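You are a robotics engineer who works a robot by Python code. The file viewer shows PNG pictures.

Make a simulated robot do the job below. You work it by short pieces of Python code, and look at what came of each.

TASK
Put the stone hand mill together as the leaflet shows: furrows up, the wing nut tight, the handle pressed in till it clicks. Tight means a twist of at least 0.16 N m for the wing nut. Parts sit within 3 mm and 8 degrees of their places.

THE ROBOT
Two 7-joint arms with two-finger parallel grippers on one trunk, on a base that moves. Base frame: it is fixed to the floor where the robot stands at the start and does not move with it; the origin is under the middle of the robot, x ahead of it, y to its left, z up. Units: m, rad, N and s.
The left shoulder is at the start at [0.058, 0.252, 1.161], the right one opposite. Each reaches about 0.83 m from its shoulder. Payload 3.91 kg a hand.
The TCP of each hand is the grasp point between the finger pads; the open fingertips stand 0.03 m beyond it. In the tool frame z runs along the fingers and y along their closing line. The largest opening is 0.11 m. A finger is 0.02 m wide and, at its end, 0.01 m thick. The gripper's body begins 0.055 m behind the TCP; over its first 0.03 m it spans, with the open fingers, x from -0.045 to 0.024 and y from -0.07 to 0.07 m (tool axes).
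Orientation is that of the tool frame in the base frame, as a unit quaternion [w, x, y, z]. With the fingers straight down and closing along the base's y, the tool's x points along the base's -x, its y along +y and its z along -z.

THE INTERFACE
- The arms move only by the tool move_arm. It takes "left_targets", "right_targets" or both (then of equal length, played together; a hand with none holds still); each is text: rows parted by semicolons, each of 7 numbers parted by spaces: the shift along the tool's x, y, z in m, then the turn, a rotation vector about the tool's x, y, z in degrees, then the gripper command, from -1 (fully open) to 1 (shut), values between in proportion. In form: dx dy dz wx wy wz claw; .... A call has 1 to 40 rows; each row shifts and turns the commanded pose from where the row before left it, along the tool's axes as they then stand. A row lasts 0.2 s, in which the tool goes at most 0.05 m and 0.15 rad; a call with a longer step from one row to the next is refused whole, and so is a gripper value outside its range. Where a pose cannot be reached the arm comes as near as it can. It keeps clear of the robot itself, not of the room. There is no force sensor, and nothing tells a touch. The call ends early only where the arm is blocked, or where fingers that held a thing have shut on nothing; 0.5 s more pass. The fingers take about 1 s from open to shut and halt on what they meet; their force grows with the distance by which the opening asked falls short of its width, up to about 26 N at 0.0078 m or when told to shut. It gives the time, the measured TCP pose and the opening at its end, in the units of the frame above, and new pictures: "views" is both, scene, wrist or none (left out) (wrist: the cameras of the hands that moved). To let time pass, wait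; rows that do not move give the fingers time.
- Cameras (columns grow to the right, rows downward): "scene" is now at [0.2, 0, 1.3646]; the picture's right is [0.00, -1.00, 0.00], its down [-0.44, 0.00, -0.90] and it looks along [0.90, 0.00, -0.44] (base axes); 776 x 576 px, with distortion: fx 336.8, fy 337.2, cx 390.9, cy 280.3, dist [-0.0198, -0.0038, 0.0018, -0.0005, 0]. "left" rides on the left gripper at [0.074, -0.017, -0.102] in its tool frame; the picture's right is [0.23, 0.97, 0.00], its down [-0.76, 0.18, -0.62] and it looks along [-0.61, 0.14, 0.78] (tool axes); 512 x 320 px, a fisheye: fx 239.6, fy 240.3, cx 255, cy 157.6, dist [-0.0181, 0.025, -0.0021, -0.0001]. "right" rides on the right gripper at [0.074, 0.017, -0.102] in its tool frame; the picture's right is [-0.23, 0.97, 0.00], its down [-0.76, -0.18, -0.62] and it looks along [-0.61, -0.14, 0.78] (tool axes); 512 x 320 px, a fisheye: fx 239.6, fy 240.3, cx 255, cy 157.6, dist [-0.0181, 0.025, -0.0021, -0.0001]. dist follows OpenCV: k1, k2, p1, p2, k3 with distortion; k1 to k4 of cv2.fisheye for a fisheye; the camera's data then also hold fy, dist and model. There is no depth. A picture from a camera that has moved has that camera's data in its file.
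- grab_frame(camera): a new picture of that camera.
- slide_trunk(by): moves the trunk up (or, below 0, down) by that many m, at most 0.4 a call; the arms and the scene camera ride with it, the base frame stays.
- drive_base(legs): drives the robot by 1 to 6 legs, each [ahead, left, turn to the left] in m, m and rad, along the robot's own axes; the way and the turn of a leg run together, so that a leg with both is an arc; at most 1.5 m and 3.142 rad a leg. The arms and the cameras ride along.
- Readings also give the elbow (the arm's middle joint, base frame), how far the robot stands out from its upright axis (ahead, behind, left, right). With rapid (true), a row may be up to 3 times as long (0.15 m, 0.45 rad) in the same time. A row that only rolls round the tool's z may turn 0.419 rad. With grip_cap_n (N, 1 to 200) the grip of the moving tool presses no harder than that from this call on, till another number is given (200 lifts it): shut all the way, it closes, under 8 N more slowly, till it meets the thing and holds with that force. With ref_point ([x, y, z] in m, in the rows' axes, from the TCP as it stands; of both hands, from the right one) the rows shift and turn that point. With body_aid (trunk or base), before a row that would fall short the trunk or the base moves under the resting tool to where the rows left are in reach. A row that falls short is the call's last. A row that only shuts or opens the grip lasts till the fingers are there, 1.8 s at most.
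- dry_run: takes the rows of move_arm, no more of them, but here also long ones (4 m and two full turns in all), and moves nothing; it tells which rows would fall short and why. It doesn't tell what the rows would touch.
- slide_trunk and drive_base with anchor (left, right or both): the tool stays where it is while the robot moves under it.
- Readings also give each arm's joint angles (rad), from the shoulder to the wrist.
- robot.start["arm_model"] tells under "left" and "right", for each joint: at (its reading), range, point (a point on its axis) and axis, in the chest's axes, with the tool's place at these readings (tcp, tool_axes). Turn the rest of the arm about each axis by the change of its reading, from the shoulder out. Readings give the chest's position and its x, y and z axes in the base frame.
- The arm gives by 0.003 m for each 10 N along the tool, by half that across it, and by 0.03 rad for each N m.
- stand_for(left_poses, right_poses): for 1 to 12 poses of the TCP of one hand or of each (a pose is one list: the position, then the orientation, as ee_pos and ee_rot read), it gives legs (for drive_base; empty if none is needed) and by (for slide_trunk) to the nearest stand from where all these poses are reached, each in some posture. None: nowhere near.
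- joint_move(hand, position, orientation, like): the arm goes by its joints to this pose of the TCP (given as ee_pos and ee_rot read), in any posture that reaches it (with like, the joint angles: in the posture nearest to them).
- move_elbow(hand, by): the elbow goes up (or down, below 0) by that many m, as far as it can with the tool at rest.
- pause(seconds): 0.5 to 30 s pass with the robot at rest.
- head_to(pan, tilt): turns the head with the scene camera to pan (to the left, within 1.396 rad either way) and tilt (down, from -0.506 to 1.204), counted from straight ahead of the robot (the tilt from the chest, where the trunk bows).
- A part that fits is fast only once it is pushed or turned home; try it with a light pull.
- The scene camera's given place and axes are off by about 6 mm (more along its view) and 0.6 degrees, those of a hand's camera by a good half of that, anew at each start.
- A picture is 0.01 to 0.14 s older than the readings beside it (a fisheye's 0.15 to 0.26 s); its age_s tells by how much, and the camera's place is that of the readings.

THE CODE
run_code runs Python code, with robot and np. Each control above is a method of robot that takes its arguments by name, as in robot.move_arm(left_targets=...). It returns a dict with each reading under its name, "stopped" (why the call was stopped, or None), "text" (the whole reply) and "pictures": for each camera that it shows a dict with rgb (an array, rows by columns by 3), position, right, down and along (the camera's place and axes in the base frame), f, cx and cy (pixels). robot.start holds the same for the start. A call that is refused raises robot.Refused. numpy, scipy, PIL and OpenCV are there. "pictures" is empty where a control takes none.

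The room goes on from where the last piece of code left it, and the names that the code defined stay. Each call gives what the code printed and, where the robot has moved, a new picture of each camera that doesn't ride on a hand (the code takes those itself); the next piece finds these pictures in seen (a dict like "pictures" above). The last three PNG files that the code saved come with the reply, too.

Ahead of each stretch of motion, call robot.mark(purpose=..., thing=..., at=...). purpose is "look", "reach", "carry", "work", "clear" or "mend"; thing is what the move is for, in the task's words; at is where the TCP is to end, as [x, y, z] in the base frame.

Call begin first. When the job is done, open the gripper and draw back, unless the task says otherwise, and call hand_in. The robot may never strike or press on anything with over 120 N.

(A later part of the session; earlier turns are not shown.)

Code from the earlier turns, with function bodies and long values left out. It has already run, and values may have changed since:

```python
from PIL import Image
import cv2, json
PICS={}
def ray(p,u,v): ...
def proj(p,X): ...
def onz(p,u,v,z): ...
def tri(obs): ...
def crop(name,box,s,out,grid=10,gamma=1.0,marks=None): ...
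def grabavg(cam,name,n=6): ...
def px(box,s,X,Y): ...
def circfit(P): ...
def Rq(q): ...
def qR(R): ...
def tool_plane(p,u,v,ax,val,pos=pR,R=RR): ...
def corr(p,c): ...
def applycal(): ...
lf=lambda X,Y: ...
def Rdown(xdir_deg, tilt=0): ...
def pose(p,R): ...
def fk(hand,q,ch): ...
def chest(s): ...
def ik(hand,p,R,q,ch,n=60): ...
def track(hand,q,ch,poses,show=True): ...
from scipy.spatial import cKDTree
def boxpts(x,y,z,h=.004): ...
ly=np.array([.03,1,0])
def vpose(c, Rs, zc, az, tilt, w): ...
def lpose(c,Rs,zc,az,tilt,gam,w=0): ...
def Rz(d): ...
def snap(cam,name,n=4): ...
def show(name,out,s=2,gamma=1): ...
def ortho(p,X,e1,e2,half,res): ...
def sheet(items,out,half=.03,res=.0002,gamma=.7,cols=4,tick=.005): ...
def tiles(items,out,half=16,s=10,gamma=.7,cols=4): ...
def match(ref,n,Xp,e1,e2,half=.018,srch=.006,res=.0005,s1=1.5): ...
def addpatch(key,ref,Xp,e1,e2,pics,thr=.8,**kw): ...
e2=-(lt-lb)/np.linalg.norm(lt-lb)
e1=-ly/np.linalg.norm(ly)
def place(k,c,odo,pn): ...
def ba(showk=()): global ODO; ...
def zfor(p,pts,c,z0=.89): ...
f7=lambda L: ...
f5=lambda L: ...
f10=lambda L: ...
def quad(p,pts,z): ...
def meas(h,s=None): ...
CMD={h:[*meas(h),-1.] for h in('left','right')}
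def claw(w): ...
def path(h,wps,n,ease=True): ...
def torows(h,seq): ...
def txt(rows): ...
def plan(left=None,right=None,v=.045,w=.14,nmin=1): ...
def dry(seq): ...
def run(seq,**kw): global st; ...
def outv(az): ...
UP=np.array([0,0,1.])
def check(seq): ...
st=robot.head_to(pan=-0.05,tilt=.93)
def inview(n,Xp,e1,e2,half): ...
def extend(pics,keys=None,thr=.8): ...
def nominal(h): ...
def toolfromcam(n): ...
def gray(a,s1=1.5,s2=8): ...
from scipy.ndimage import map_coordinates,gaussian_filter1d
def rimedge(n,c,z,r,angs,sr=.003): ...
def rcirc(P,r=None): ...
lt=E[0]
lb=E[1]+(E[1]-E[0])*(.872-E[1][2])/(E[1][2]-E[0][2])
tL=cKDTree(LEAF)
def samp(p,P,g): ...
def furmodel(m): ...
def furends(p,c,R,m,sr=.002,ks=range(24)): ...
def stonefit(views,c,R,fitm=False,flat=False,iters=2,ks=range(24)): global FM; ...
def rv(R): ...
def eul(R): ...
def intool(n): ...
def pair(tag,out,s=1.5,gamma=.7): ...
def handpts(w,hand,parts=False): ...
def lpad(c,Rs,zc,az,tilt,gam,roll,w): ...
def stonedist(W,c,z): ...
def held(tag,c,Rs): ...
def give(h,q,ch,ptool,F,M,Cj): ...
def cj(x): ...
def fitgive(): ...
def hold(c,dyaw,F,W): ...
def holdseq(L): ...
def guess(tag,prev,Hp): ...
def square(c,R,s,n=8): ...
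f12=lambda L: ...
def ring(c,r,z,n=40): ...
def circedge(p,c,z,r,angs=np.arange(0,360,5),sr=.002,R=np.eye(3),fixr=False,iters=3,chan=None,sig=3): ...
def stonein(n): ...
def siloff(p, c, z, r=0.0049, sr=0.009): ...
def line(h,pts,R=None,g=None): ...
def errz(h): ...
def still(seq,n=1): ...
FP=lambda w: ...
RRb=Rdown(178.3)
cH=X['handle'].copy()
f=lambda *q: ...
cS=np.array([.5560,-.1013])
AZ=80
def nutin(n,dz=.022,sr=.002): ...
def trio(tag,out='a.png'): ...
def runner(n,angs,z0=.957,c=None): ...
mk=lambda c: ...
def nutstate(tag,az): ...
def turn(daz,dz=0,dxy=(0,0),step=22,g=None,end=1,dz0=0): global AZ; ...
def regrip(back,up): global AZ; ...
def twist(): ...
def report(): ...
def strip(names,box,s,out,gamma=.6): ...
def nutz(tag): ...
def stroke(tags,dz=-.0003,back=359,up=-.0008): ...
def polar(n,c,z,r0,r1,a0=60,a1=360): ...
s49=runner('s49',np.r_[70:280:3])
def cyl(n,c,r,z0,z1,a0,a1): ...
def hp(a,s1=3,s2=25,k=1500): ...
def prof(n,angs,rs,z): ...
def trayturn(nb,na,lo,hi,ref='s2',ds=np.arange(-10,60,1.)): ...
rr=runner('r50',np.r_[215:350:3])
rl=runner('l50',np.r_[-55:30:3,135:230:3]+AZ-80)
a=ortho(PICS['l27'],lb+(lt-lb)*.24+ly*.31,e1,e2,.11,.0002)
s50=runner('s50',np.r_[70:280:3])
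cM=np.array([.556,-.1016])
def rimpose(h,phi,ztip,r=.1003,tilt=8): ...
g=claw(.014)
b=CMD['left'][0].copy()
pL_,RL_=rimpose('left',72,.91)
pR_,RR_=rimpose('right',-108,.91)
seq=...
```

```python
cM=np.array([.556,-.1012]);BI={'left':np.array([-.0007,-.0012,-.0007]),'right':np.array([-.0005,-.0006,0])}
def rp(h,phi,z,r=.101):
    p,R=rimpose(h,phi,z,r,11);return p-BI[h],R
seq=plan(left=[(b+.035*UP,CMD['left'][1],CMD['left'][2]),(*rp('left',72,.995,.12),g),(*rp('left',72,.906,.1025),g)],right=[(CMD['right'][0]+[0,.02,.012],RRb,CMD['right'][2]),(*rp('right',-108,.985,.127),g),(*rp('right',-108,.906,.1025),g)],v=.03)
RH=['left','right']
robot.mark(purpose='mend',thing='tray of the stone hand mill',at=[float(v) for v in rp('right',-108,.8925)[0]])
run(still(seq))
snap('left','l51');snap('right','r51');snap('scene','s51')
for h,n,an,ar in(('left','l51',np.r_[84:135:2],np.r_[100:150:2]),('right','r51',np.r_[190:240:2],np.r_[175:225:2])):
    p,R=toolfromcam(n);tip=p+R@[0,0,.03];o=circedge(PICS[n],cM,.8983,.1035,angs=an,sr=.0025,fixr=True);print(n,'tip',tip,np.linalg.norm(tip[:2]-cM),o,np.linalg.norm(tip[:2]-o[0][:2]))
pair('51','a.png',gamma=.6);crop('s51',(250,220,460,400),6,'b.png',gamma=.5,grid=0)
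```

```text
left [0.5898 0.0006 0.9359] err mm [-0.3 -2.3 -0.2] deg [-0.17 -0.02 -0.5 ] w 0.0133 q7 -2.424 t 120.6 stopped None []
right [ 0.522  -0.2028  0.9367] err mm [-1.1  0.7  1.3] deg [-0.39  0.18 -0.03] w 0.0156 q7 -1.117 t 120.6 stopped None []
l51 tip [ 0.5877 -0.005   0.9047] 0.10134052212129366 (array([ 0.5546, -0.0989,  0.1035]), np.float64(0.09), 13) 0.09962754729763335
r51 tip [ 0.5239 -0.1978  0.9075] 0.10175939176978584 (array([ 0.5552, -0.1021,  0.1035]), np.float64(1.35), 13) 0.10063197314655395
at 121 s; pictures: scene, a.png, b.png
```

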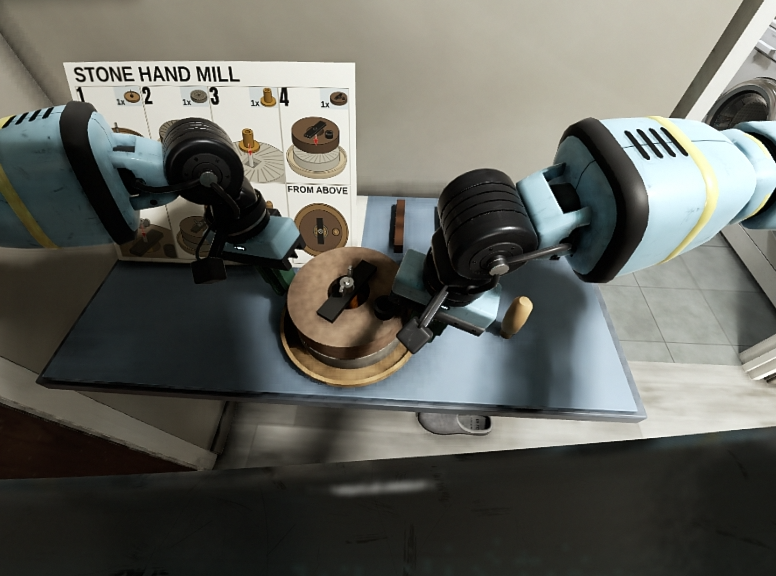

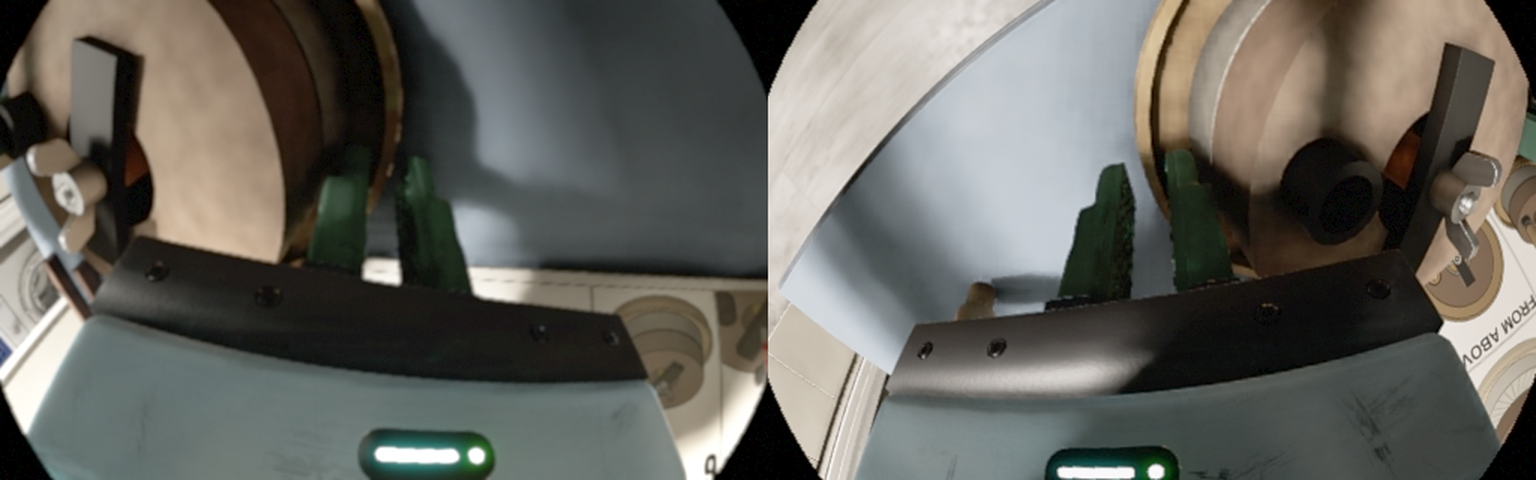

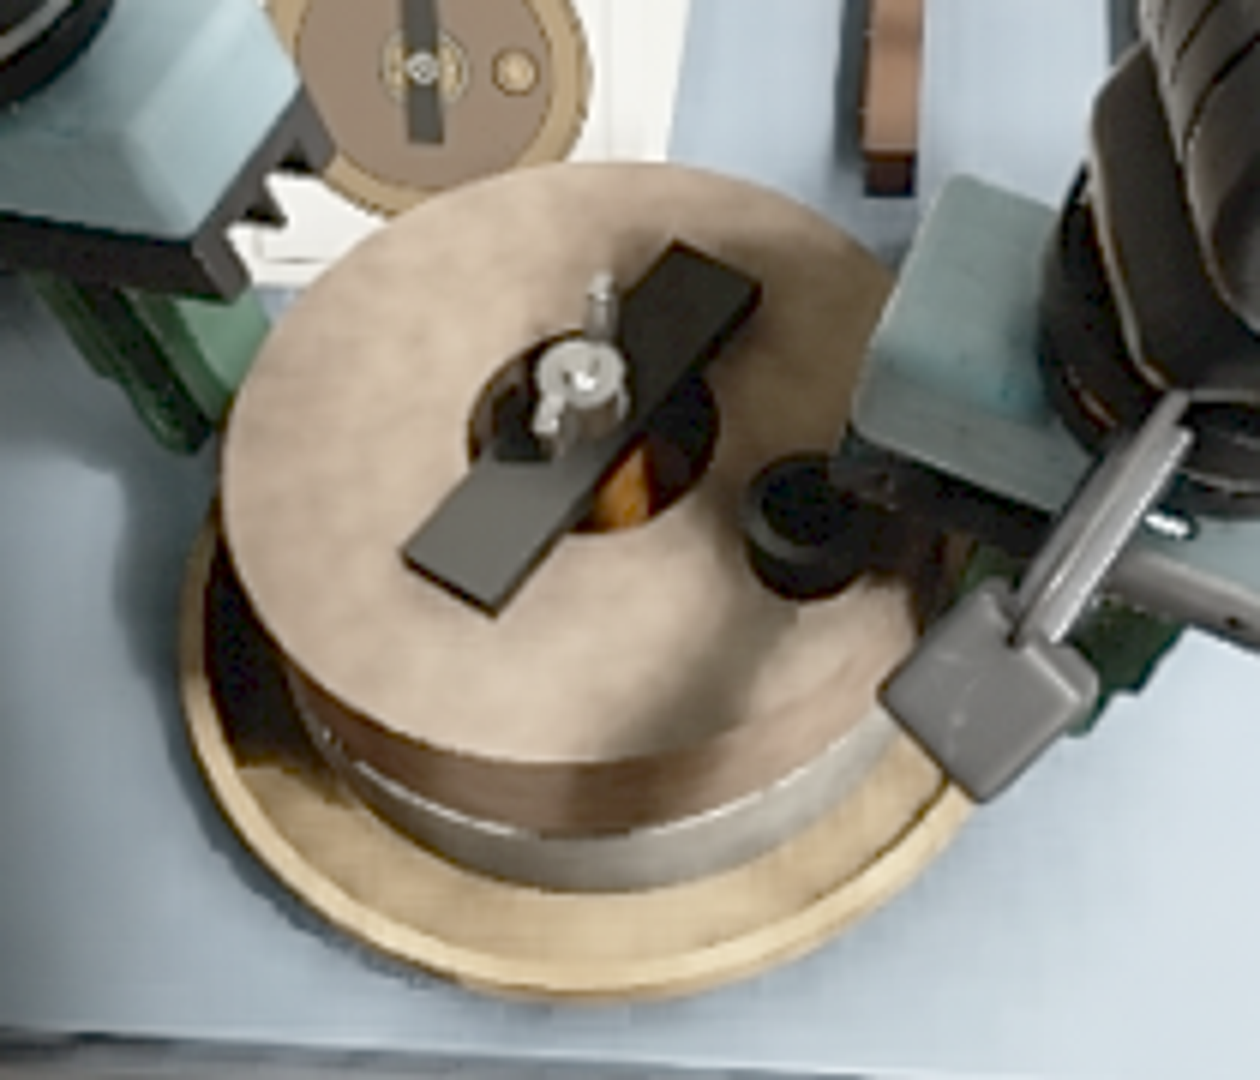

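```python
bl=CMD['left'][0]-.0135*UP;br=CMD['right'][0]-.015*UP+[0,.0005,0];Rl_,Rr_=CMD['left'][1],CMD['right'][1]
run({'left':[(bl+.006*UP,Rl_,g),(bl,Rl_,g),(bl,Rl_,g),(bl,Rl_,1)],'right':[(br+.006*UP,Rr_,g),(br,Rr_,g),(br,Rr_,g),(br,Rr_,1)]})
if min(st['left_gripper_width'],st['right_gripper_width'])>.002:
    v=np.r_[.3,.6,np.ones(7),.6,.3];c3=np.r_[cM,0]
    def arc(d): return {'left':(c3+Rz(d)@(bl-c3),Rz(d)@Rl_,1),'right':(c3+Rz(d)@(br-c3),Rz(d)@Rr_,1)}
    A=[arc(d) for d in 36*np.cumsum(v)/v.sum()]
    run(still({h:[a[h] for a in A] for h in('left','right')}))
snap('left','l52');snap('right','r52');snap('scene','s52')
s52=runner('s52',np.r_[20:50:3,80:250:3]);print(trayturn('s49','s52',145,235,ref='s49',ds=np.arange(-50,10,1.)))
pair('52','a.png',gamma=.6);crop('s52',(250,220,460,400),6,'b.png',gamma=.5,grid=0)
```

```text
left [0.5885 0.001  0.9218] err mm [-1.6 -1.9 -0.8] deg [-0.21 -0.19 -1.07] w 0.0054 q7 -2.433 t 121.9 stopped None []
right [ 0.5226 -0.2019  0.92  ] err mm [-0.5  1.1 -0.4] deg [-0.04  0.18 -0.61] w 0.0058 q7 -1.105 t 121.9 stopped None []
left [0.5255 0.0016 0.9228] err mm [ 3.1 -1.5  0.2] deg [ 0.13 -0.29 -0.75] w 0.0056 q7 -1.536 t 124.5 stopped None []
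right [ 0.5863 -0.2027  0.9198] err mm [-2.9  0.2 -0.6] deg [-0.6   0.32 -0.62] w 0.0058 q7 -2.058 t 124.5 stopped None []
s52 runner [ 0.5559 -0.1023  0.9572] (np.float64(0.1), 67)
[(9.0, 0.78), (8.0, 0.72), (7.0, 0.67), (6.0, 0.6)]
at 125 s; pictures: scene, a.png, b.png
```

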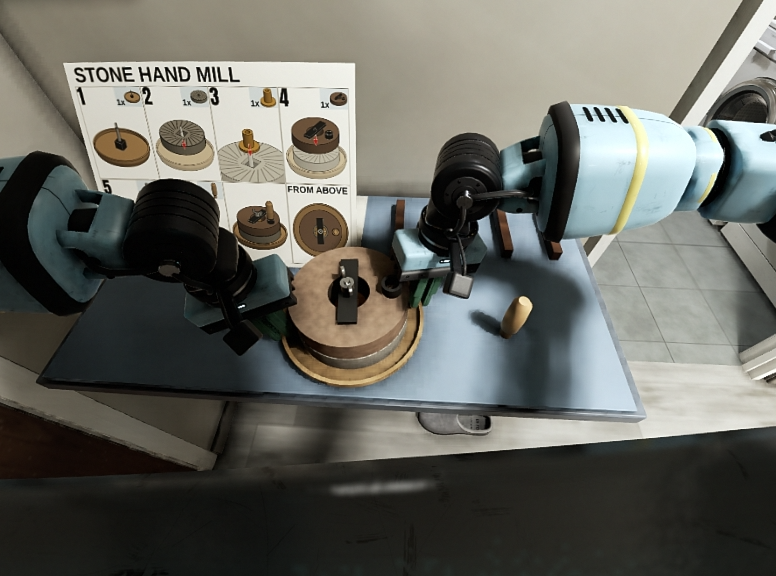

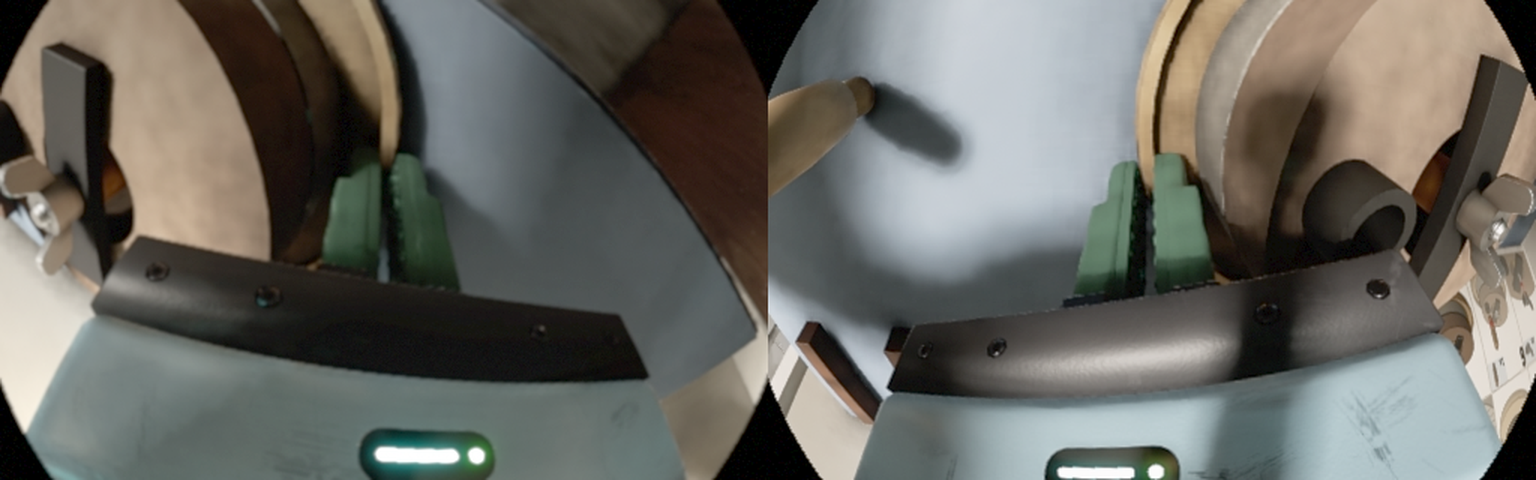

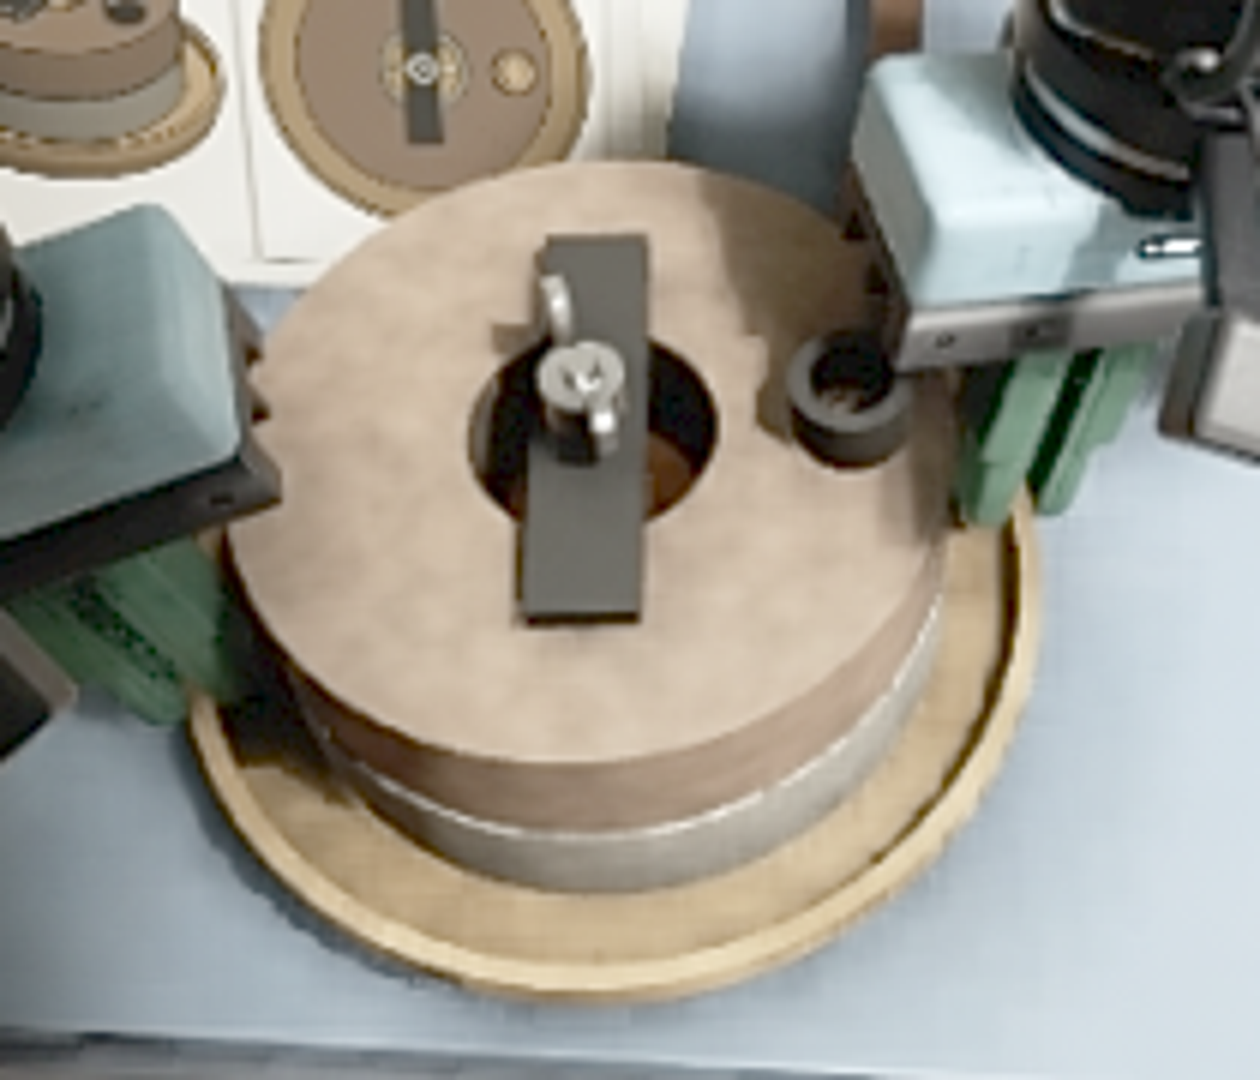

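```python
for n in('r27','r42','r50'):
    p,R=toolfromcam(n);print(n,p,[circedge(PICS[n],cH,z,.0075,sr=.002)[0] for z in(.96,.963)])
def side(n,c,out=None,half=.055,res=.00016):
    v=np.r_[c[:2]-PICS[n]['position'][:2],0];v/=np.linalg.norm(v);e=np.array([v[1],-v[0],0])
    a=ortho(PICS[n],np.array(c),e,-UP,half,res);a=(255*(a/255.)**.6).astype(np.uint8).copy();m=a.shape[0]//2
    for k in range(-10,11):
        o=int(round(m+k*.005/res));cv2.circle(a,(m,o),2 if k%2==0 else 1,(0,255,0),-1);cv2.circle(a,(o,m),1,(0,255,0),-1)
    return a[:,m-170:m+170]
Image.fromarray(np.hstack([side(n,np.r_[cH[:2],.92]) for n in('r4','r24','r26','s0','s20')])).save('a.png')
```

```text
r27 [ 0.5427 -0.3293  1.0114] [array([ 0.5458, -0.3292,  0.0072]), array([ 0.5443, -0.3289,  0.0071])]
r42 [ 0.5429 -0.3286  1.0099] [array([ 0.5441, -0.3289,  0.0071]), array([ 0.5427, -0.3286,  0.007 ])]
r50 [ 0.5431 -0.3285  1.0097] [array([ 0.5442, -0.3284,  0.007 ]), array([ 0.5428, -0.328 ,  0.0069])]
at 125 s; pictures: a.png
```

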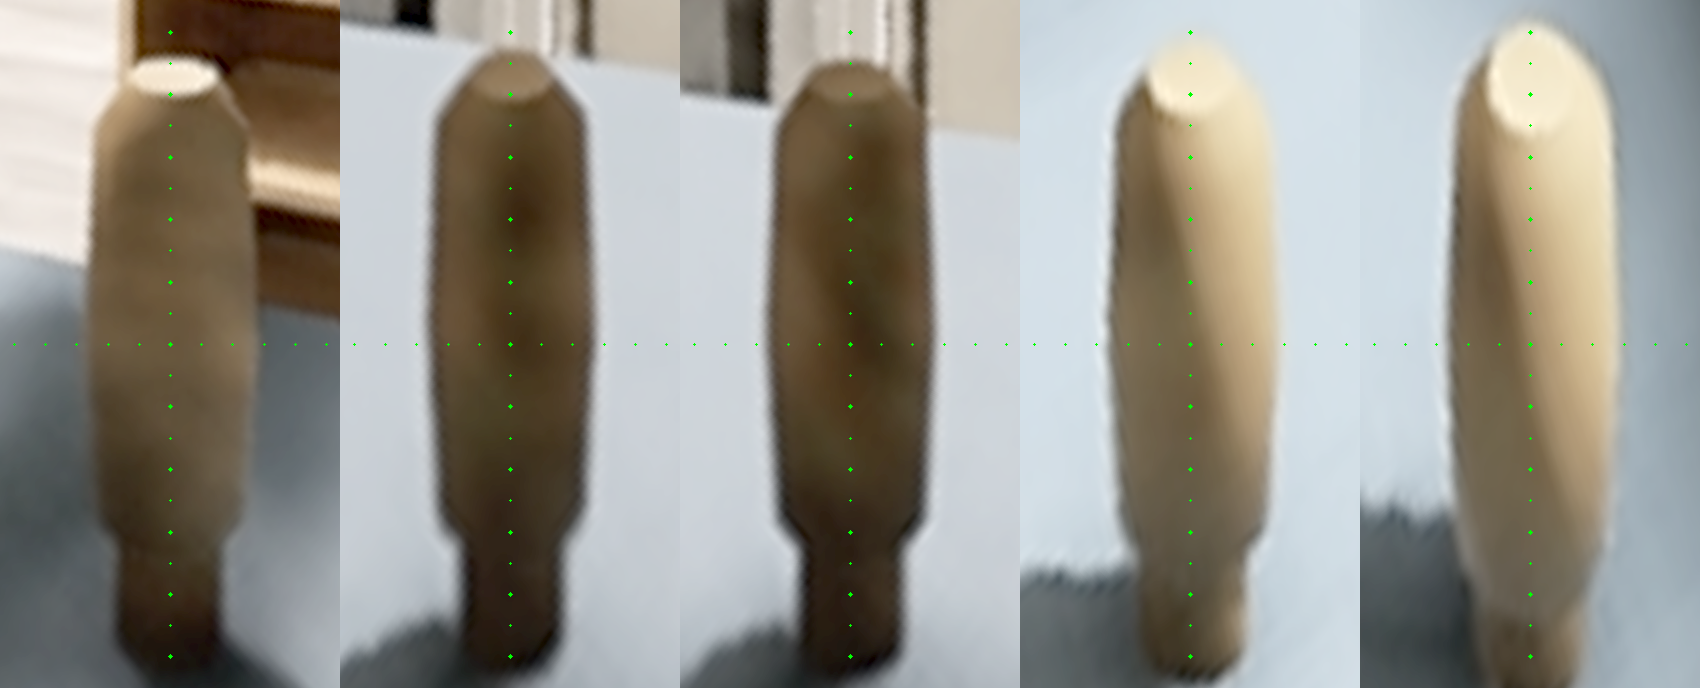

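```python
robot.mark(purpose='clear',thing='tray of the stone hand mill',at=[.575,-.235,1.015])
a=arc(34.3)
run({h:[a[h],(a[h][0],a[h][1],g)] for h in a})
cH=np.array([.5432,-.3288,.9628]);gH=claw(.05)
pl0,Rl0=CMD['left'][:2];pr0,Rr0=CMD['right'][:2]
tH_=np.r_[cH[:2],0]-BI['right']
seq=plan(left=[(pl0+[0,.001,.02],Rl0,g),(pl0+[0,.012,.07],Rl0,g),(*rp('left',104,1.0,.15),g)],
         right=[(pr0+[0,-.001,.02],Rr0,g),(pr0+[-.004,-.025,.095],Rr0,g),(tH_+[.003,.018,1.025],RRb,gH),(tH_+[0,0,.995],RRb,gH)],v=.035)
for p,R,g_ in seq['right']:
    W=handpts((1-g_)*.055,'right')@R.T+p;print(round(stonedist(W,cM,.957)*1000,1),round(cKDTree(W).query([[*cH[:2],z] for z in np.arange(.88,.954,.004)])[0].min()*1000-13),end=' | ')
robot.mark(purpose='reach',thing='handle',at=[float(v) for v in tH_+[0,0,.925]])
run(still(seq))
snap('right','r53');snap('left','l53');snap('scene','s53');p,R=toolfromcam('r53');print(p,circedge(PICS['r53'],cH,cH[2],.0072,sr=.003))
print(trayturn('s27','s53',145,265,ds=np.arange(-10,10,1.)),trayturn('s53','s49',145,265))
pair('53','a.png',gamma=.6)
```

```text
left [0.5274 0.0023 0.9212] err mm [ 1.9 -1.8 -1.4] deg [-0.01  0.02 -0.48] w 0.0133 q7 -1.576 t 125.2 stopped None []
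right [ 0.5863 -0.2038  0.921 ] err mm [0.1 0.1 0.6] deg [-0.04  0.4  -0.08] w 0.0138 q7 -2.033 t 125.2 stopped None []
5.1 54 | 6.0 59 | 9.4 70 | 23.6 90 | 42.8 84 | 53.2 66 | 67.0 45 | 83.1 30 | 98.4 30 | 106.6 26 | 110.3 17 | 112.9 15 | left [0.5192 0.0493 1.0311] err mm [ 0.2 -1.8  1. ] deg [-0.19 -0.19 -0.14] w 0.0133 q7 -1.758 t 128.3 stopped None []
right [ 0.5435 -0.3261  0.9944] err mm [-0.2  2.1 -0.6] deg [-0.23  0.12  0.1 ] w 0.0507 q7 -1.712 t 128.3 stopped None []
[ 0.5429 -0.3267  0.9937] (array([ 0.5421, -0.3282,  0.007 ]), np.float64(0.11), 68)
[(-7.0, 0.48), (-6.0, 0.48), (-8.0, 0.46), (-5.0, 0.46)] [(35.0, 0.9), (34.0, 0.88), (36.0, 0.88), (33.0, 0.85)]
at 128 s; pictures: scene, a.png
```

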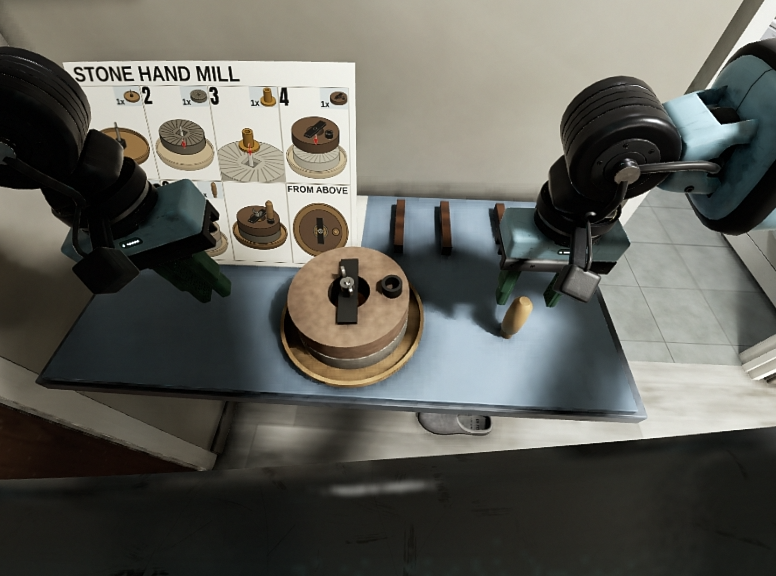

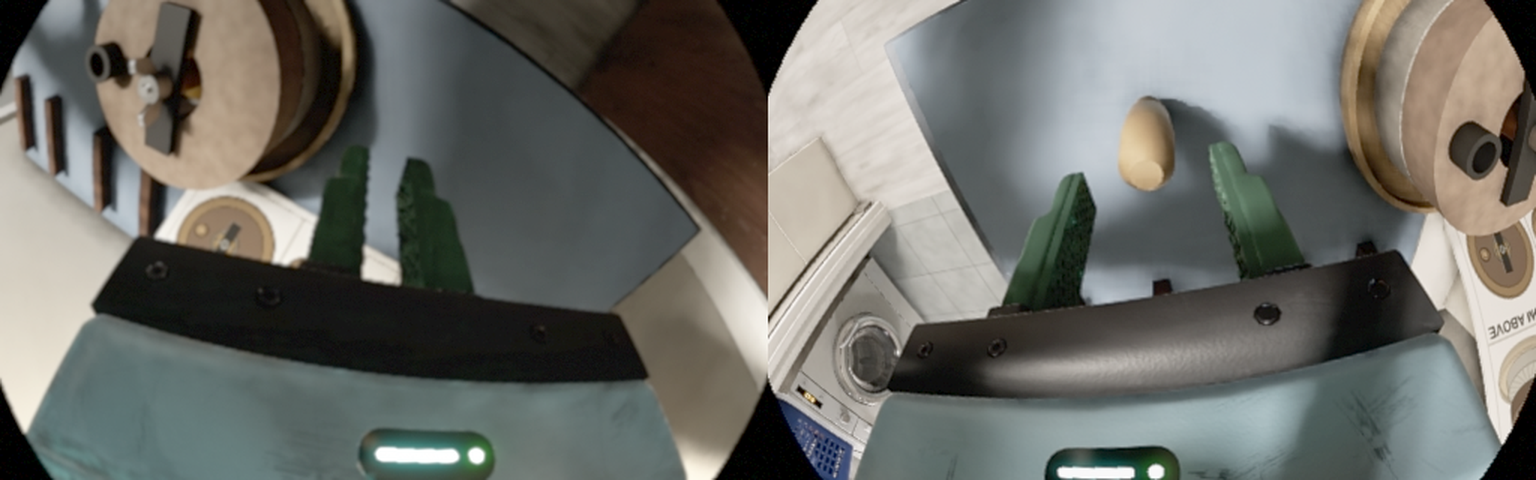

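```python
RH=['right']
tg=CMD['right'][0]+[-.0004,-.0015,-.07]
run(still(plan(right=[(tg,RRb,claw(.036))],v=.022)))
snap('right','r54');p,R=toolfromcam('r54');o54=circedge(PICS['r54'],cH,p[2]+.0378,.0072,sr=.003);print(p,o54)
crop('r54',(195,70,320,215),7,'a.png',gamma=.6,marks=[FP(st['right_gripper_width'])@R.T+p,ring(p,.0072,p[2]+.0378),ring(p,.0083,p[2]-.05)])
```

```text
right [ 0.545  -0.3293  0.9245] err mm [ 1.7  0.4 -0.5] deg [-0.23  0.12  0.1 ] w 0.038 q7 -1.688 t 129.7 stopped None []
[ 0.5442 -0.3276  0.925 ] (array([ 0.5405, -0.3264,  0.0069]), np.float64(0.23), 67)
at 130 s; pictures: scene, a.png
```

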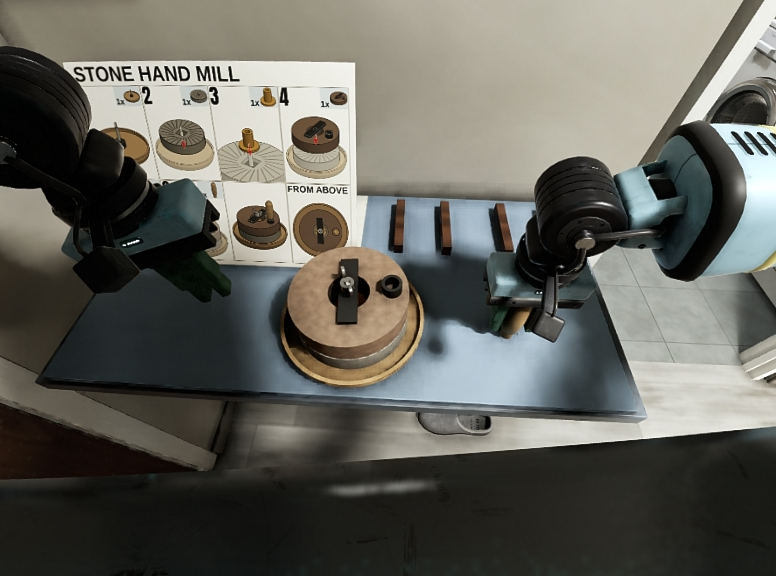

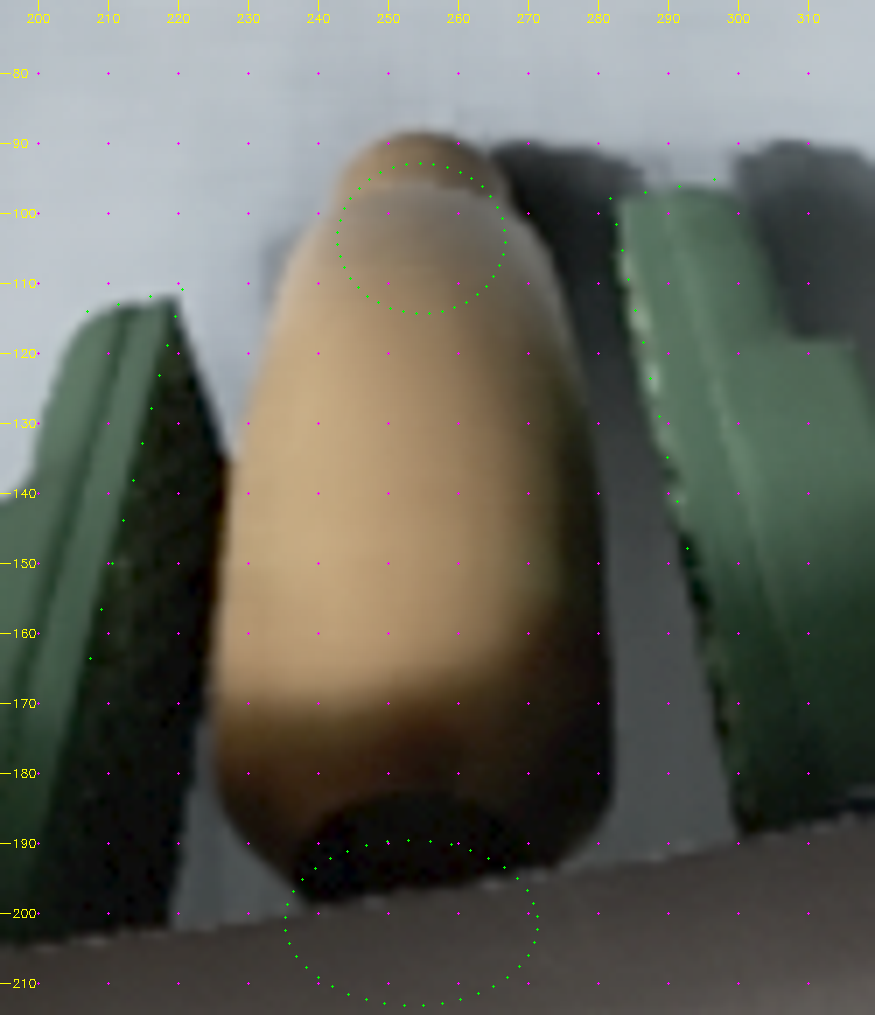

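```python
b=CMD['right'][0]+[-.0028,.0006,0];g_=CMD['right'][2]
run({'right':[(b,RRb,g_),(b,RRb,g_),(b,RRb,1)]})
snap('right','r55');p55,R55=toolfromcam('r55');print(p55)
s53=runner('s53',np.r_[0:360:4]);so=circedge(PICS['s53'],s53+[.003,-.0567,0],s53[2]+.016,.0093,sr=.003)[0];print(so,np.degrees(np.arctan2(*(so[:2]-s53[:2])[::-1])))
l53=runner('l53',np.r_[-60:120:3]);sl_=circedge(PICS['l53'],l53+[.003,-.0567,0],l53[2]+.016,.0093,sr=.002)[0];print(sl_-[*l53[:2],0])
cK=np.array([.5560,-.1015])+so[:2]-s53[:2];print(cK)
robot.mark(purpose='carry',thing='handle',at=[float(cK[0]),float(cK[1]),1.009])
tg=np.r_[cK,1.031]
seq=plan(right=[(b+[0,.005,.07],RRb,1),([.552,-.25,1.04],RRb,1),(tg+[0,-.01,.014],RRb,1),(tg,RRb,1)],v=.035)
run(still(seq))
snap('right','r56',n=8);snap('left','l56',n=8);snap('scene','s56');p,R=toolfromcam('r56');print(p)
strip(['r55','r56'],(200,60,310,205),6,'a.png');crop('l56',(20,10,130,100),9,'b.png',gamma=.55);crop('s56',(350,210,450,320),8,'c.png',gamma=.5)
```

```text
right [ 0.5409 -0.3281  0.9254] err mm [0.4 1.  0.4] deg [-0.11  0.23  0.21] w 0.0264 q7 -1.681 t 130.8 stopped None []
[ 0.5412 -0.3272  0.9264]
s53 runner [ 0.5558 -0.1021  0.9574] (np.float64(0.12), 90)
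[ 0.5593 -0.1589  0.0092] -86.52364061111567
l53 runner [ 0.5524 -0.0992  0.9596] (np.float64(0.21), 60)
[ 0.0036 -0.0545  0.0084]
[ 0.5594 -0.1583]
right [ 0.5612 -0.1584  1.0297] err mm [ 1.8 -0.1 -1.3] deg [-0.11  0.23  0.21] w 0.0264 q7 -1.566 t 133.7 stopped None []
[ 0.5606 -0.158   1.0291]
at 134 s; pictures: scene, a.png, b.png, c.png
```

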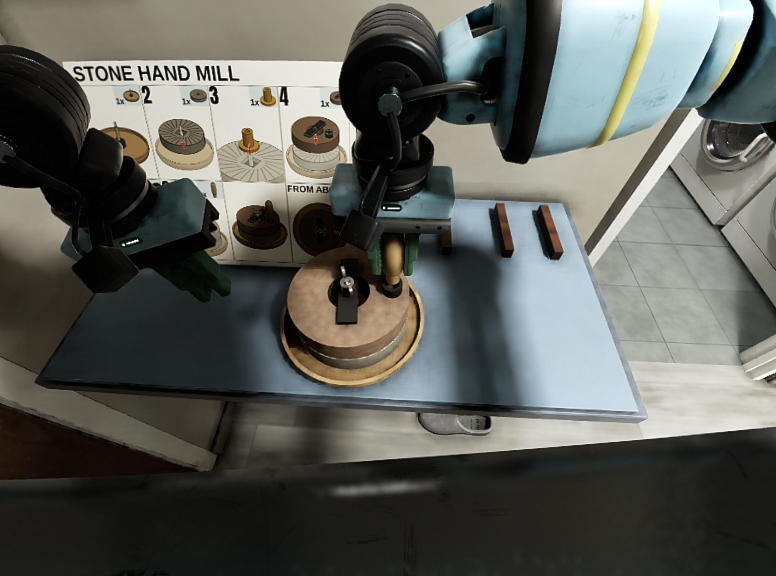

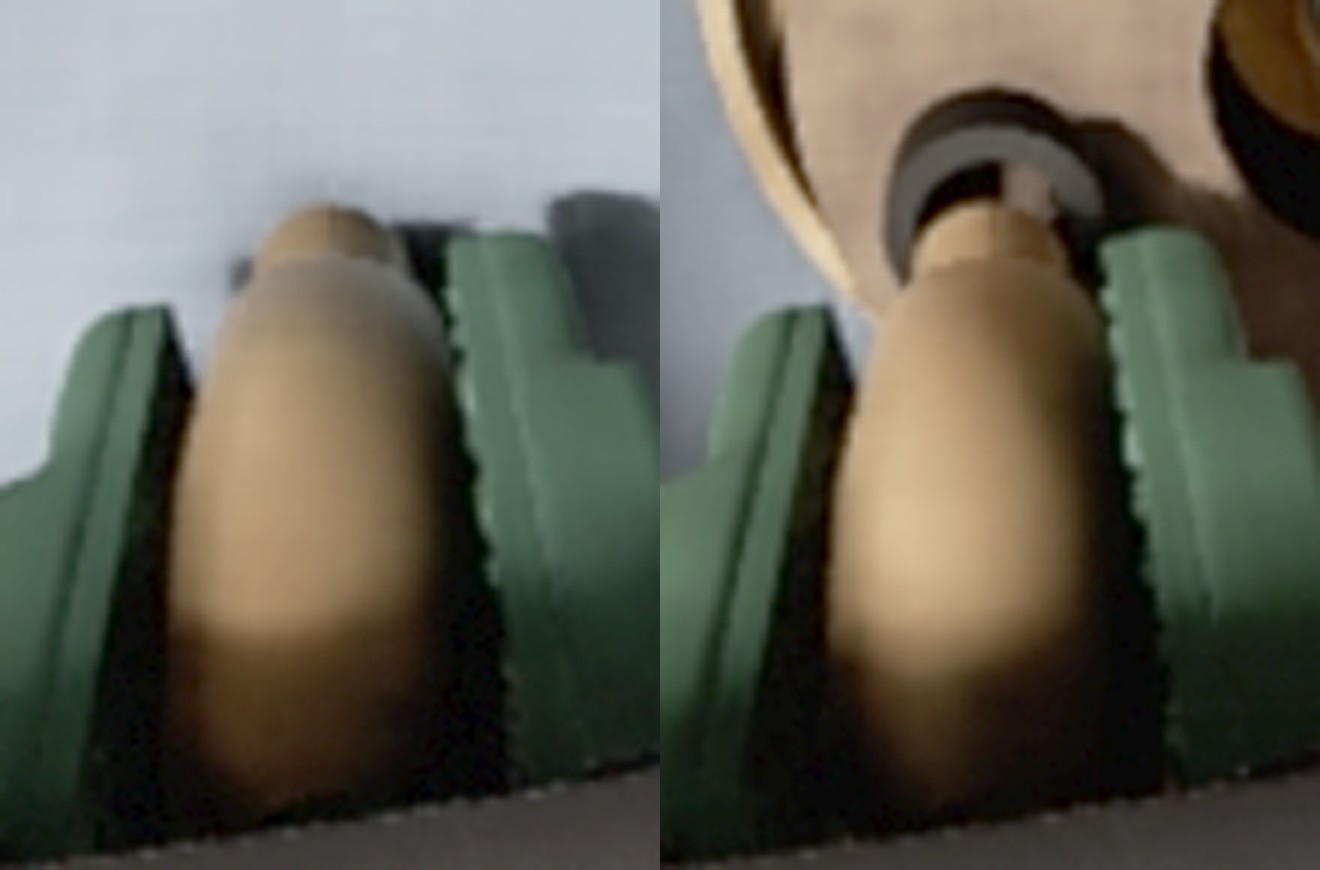

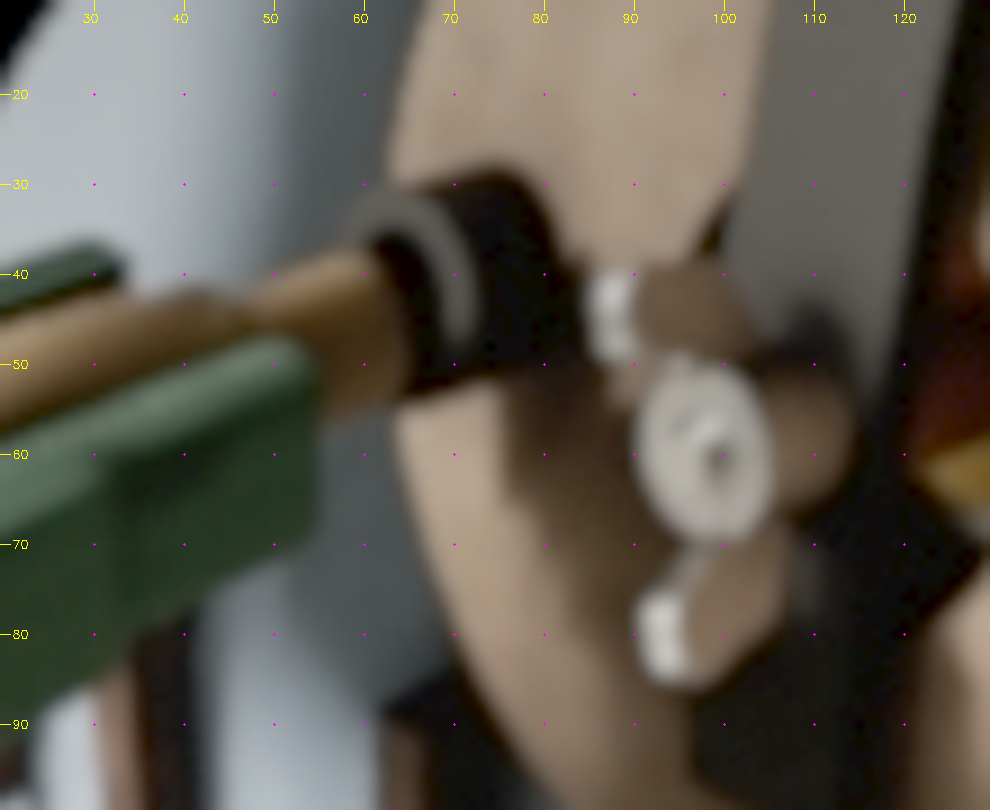

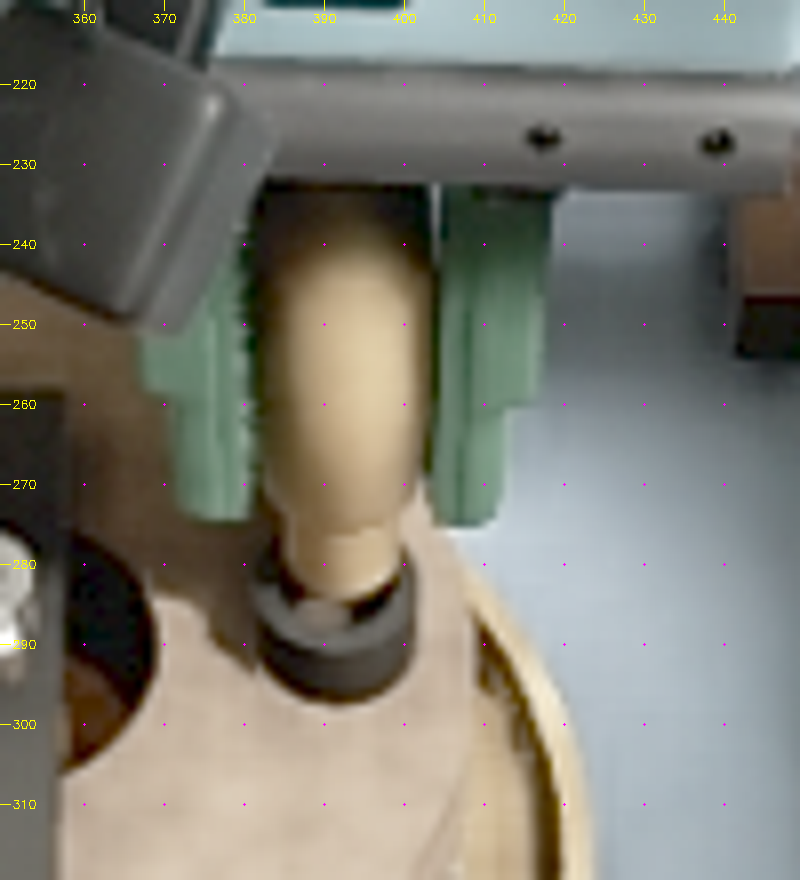

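```python
P=PICS['r56'];p,R=toolfromcam('r56');r56=runner('r56',np.r_[70:150:3,230:272:2])
k1=circedge(P,cK,r56[2]+.016,.0093,angs=np.r_[180:255:3],sr=.002,fixr=True);k2=circedge(P,cK,r56[2]+.016,.0135,angs=np.r_[120:225:3],sr=.0018,fixr=True);print('socket',k1,k2,r56[:2]+so[:2]-s53[:2])
for dz in(.049,.051,.053):print('peg',dz,circfit([onz(P,*px((200,60),6,x-660,y),p[2]-dz) for x,y in[(918,238),(935,214),(965,200),(995,199),(1025,207),(1050,226)]]))
P=PICS['l56'];l56=runner('l56',np.r_[-30:120:3]);kk=np.r_[l56[:2]+so[:2]-s53[:2],l56[2]+.016]
v=np.r_[kk[:2]-P['position'][:2],0];v/=np.linalg.norm(v);e=np.array([-v[1],v[0],0]);print(e)
def lat(u,vv):
    o,d=ray(P,u,vv);q=o+d*((kk-o)@v)/(d@v);return round((q-kk)@e*1000,1),round((q-kk)[2]*1000,1)
print('peg sides',[lat(*px((20,10),9,*q)) for q in[(285,272),(325,256),(335,423),(375,410)]],'socket sides',[lat(*px((20,10),9,*q)) for q in[(420,184),(470,167),(440,393),(480,380)]])
Image.fromarray(side('l56',kk+[0,0,.02],half=.05,res=.00014)).save('a.png')
```

```text
r56 runner [ 0.5554 -0.1026  0.9587] (np.float64(0.11), 37)
socket (array([ 0.5586, -0.1571,  0.0093]), np.float64(0.01), 23) (array([ 0.5588, -0.1574,  0.0135]), np.float64(0.06), 34) [ 0.5588 -0.1594]
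peg 0.049 (array([ 0.5603, -0.1584]), np.float64(0.008818570714843535), np.float64(9.915917028594168e-05))
peg 0.051 (array([ 0.5613, -0.1587]), np.float64(0.008936578959470382), np.float64(0.00010048609729086185))
peg 0.053 (array([ 0.5622, -0.1589]), np.float64(0.009054587204079154), np.float64(0.000101813024295651))
l56 runner [ 0.5554 -0.1     0.9585] (np.float64(0.19), 50)
[0.8751 0.484  0.    ]
peg sides [(np.float64(-7.0), np.float64(13.3)), (np.float64(-7.2), np.float64(7.6)), (np.float64(10.7), np.float64(11.7)), (np.float64(11.1), np.float64(5.9))] socket sides [(np.float64(-11.8), np.float64(-7.5)), (np.float64(-12.1), np.float64(-15.2)), (np.float64(12.1), np.float64(-3.6)), (np.float64(12.4), np.float64(-9.8))]
at 134 s; pictures: a.png
```

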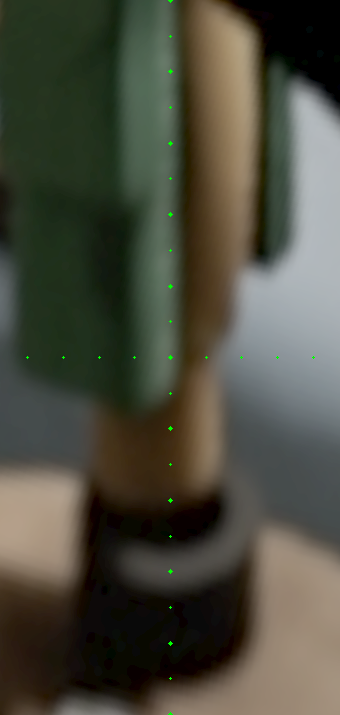

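```python
z56=CMD['right'][0][2];d56=p[2]-r56[2]
def hstate(tag):
    snap('right','r'+tag,n=6);snap('left','l'+tag,n=6);snap('scene','s'+tag,n=2);p,R=toolfromcam('r'+tag);r=runner('r'+tag,np.r_[70:150:3,230:272:2])
    print('TCP over runner %.1f, if free %.1f'%((p[2]-r[2])*1000,(d56+CMD['right'][0][2]-z56)*1000),'tool-cmd',((p-CMD['right'][0])*1000).round(1))
    A=[PICS['r'+tag]['rgb'][60:210,180:330],PICS['l'+tag]['rgb'][5:105,10:110],PICS['s'+tag]['rgb'][225:315,347:437]]
    Image.fromarray(np.hstack([cv2.resize((255*(a/255.)**.55).astype(np.uint8),(550,550),interpolation=cv2.INTER_CUBIC) for a in A])).save('a.png')
b=CMD['right'][0]+[-.0025,.0011,0]
run(still(line('right',[b,b-.001*UP,b-.003*UP,b-.006*UP,b-.009*UP])))
hstate('57')
```

```text
right [ 0.5571 -0.1571  1.0248] err mm [0.2 0.1 2.8] deg [-0.11  0.    0.21] w 0.0264 q7 -1.548 t 135.0 stopped None []
r57 runner [ 0.5556 -0.102   0.9586] (np.float64(0.1), 38)
TCP over runner 66.9, if free 61.4 tool-cmd [-0.4  0.1  3.5]
at 135 s; pictures: scene, a.png
```

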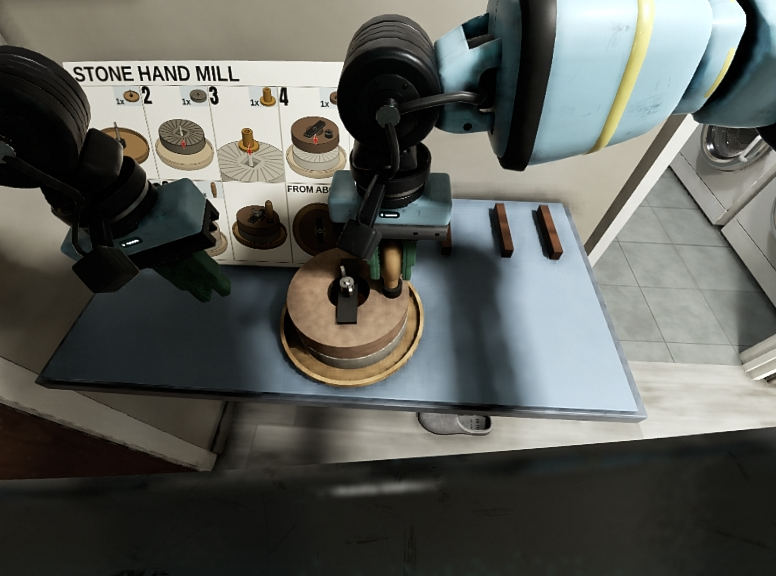

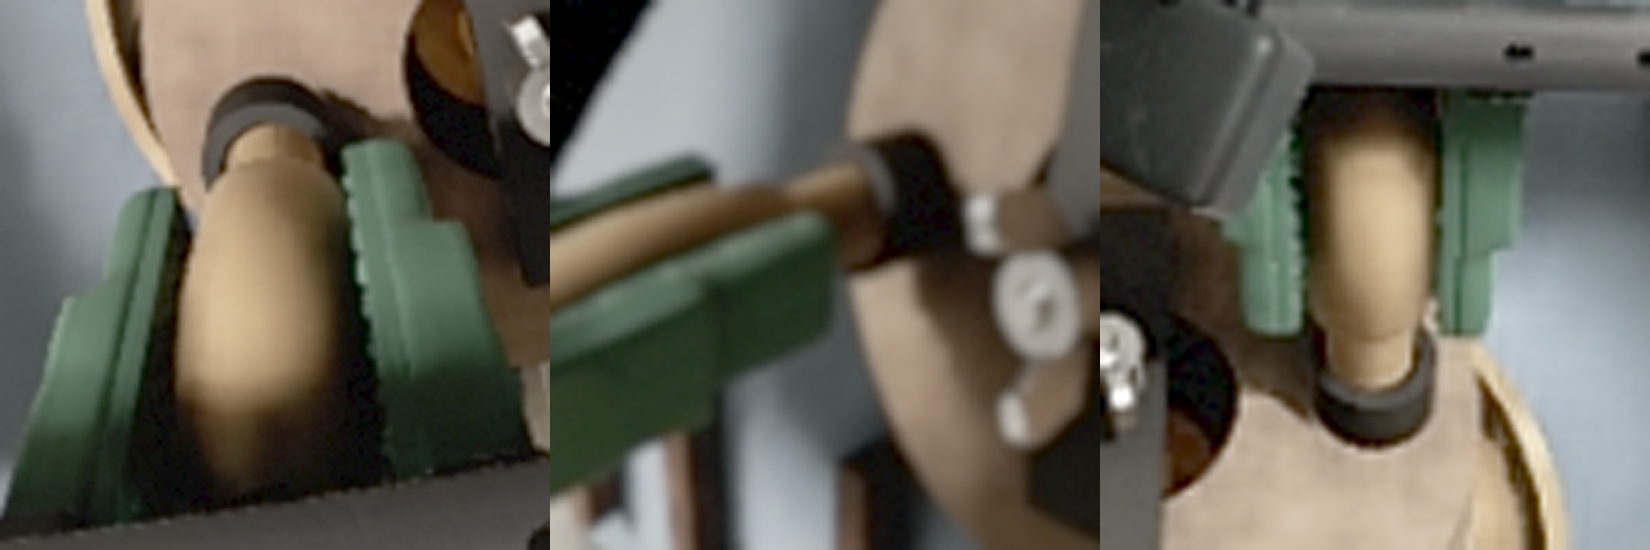

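```python
print(CMD['right'], RH)
hstate('58')
```

```text
[array([ 0.5569, -0.1572,  1.022 ]), array([[-0.9996,  0.0297,  0.    ],
       [ 0.0297,  0.9996,  0.    ],
       [ 0.    ,  0.    , -1.    ]]), 1.0] ['right']
r58 runner [ 0.5556 -0.102   0.9586] (np.float64(0.1), 38)
TCP over runner 66.9, if free 61.4 tool-cmd [-0.4  0.1  3.5]
at 135 s; pictures: a.png
```

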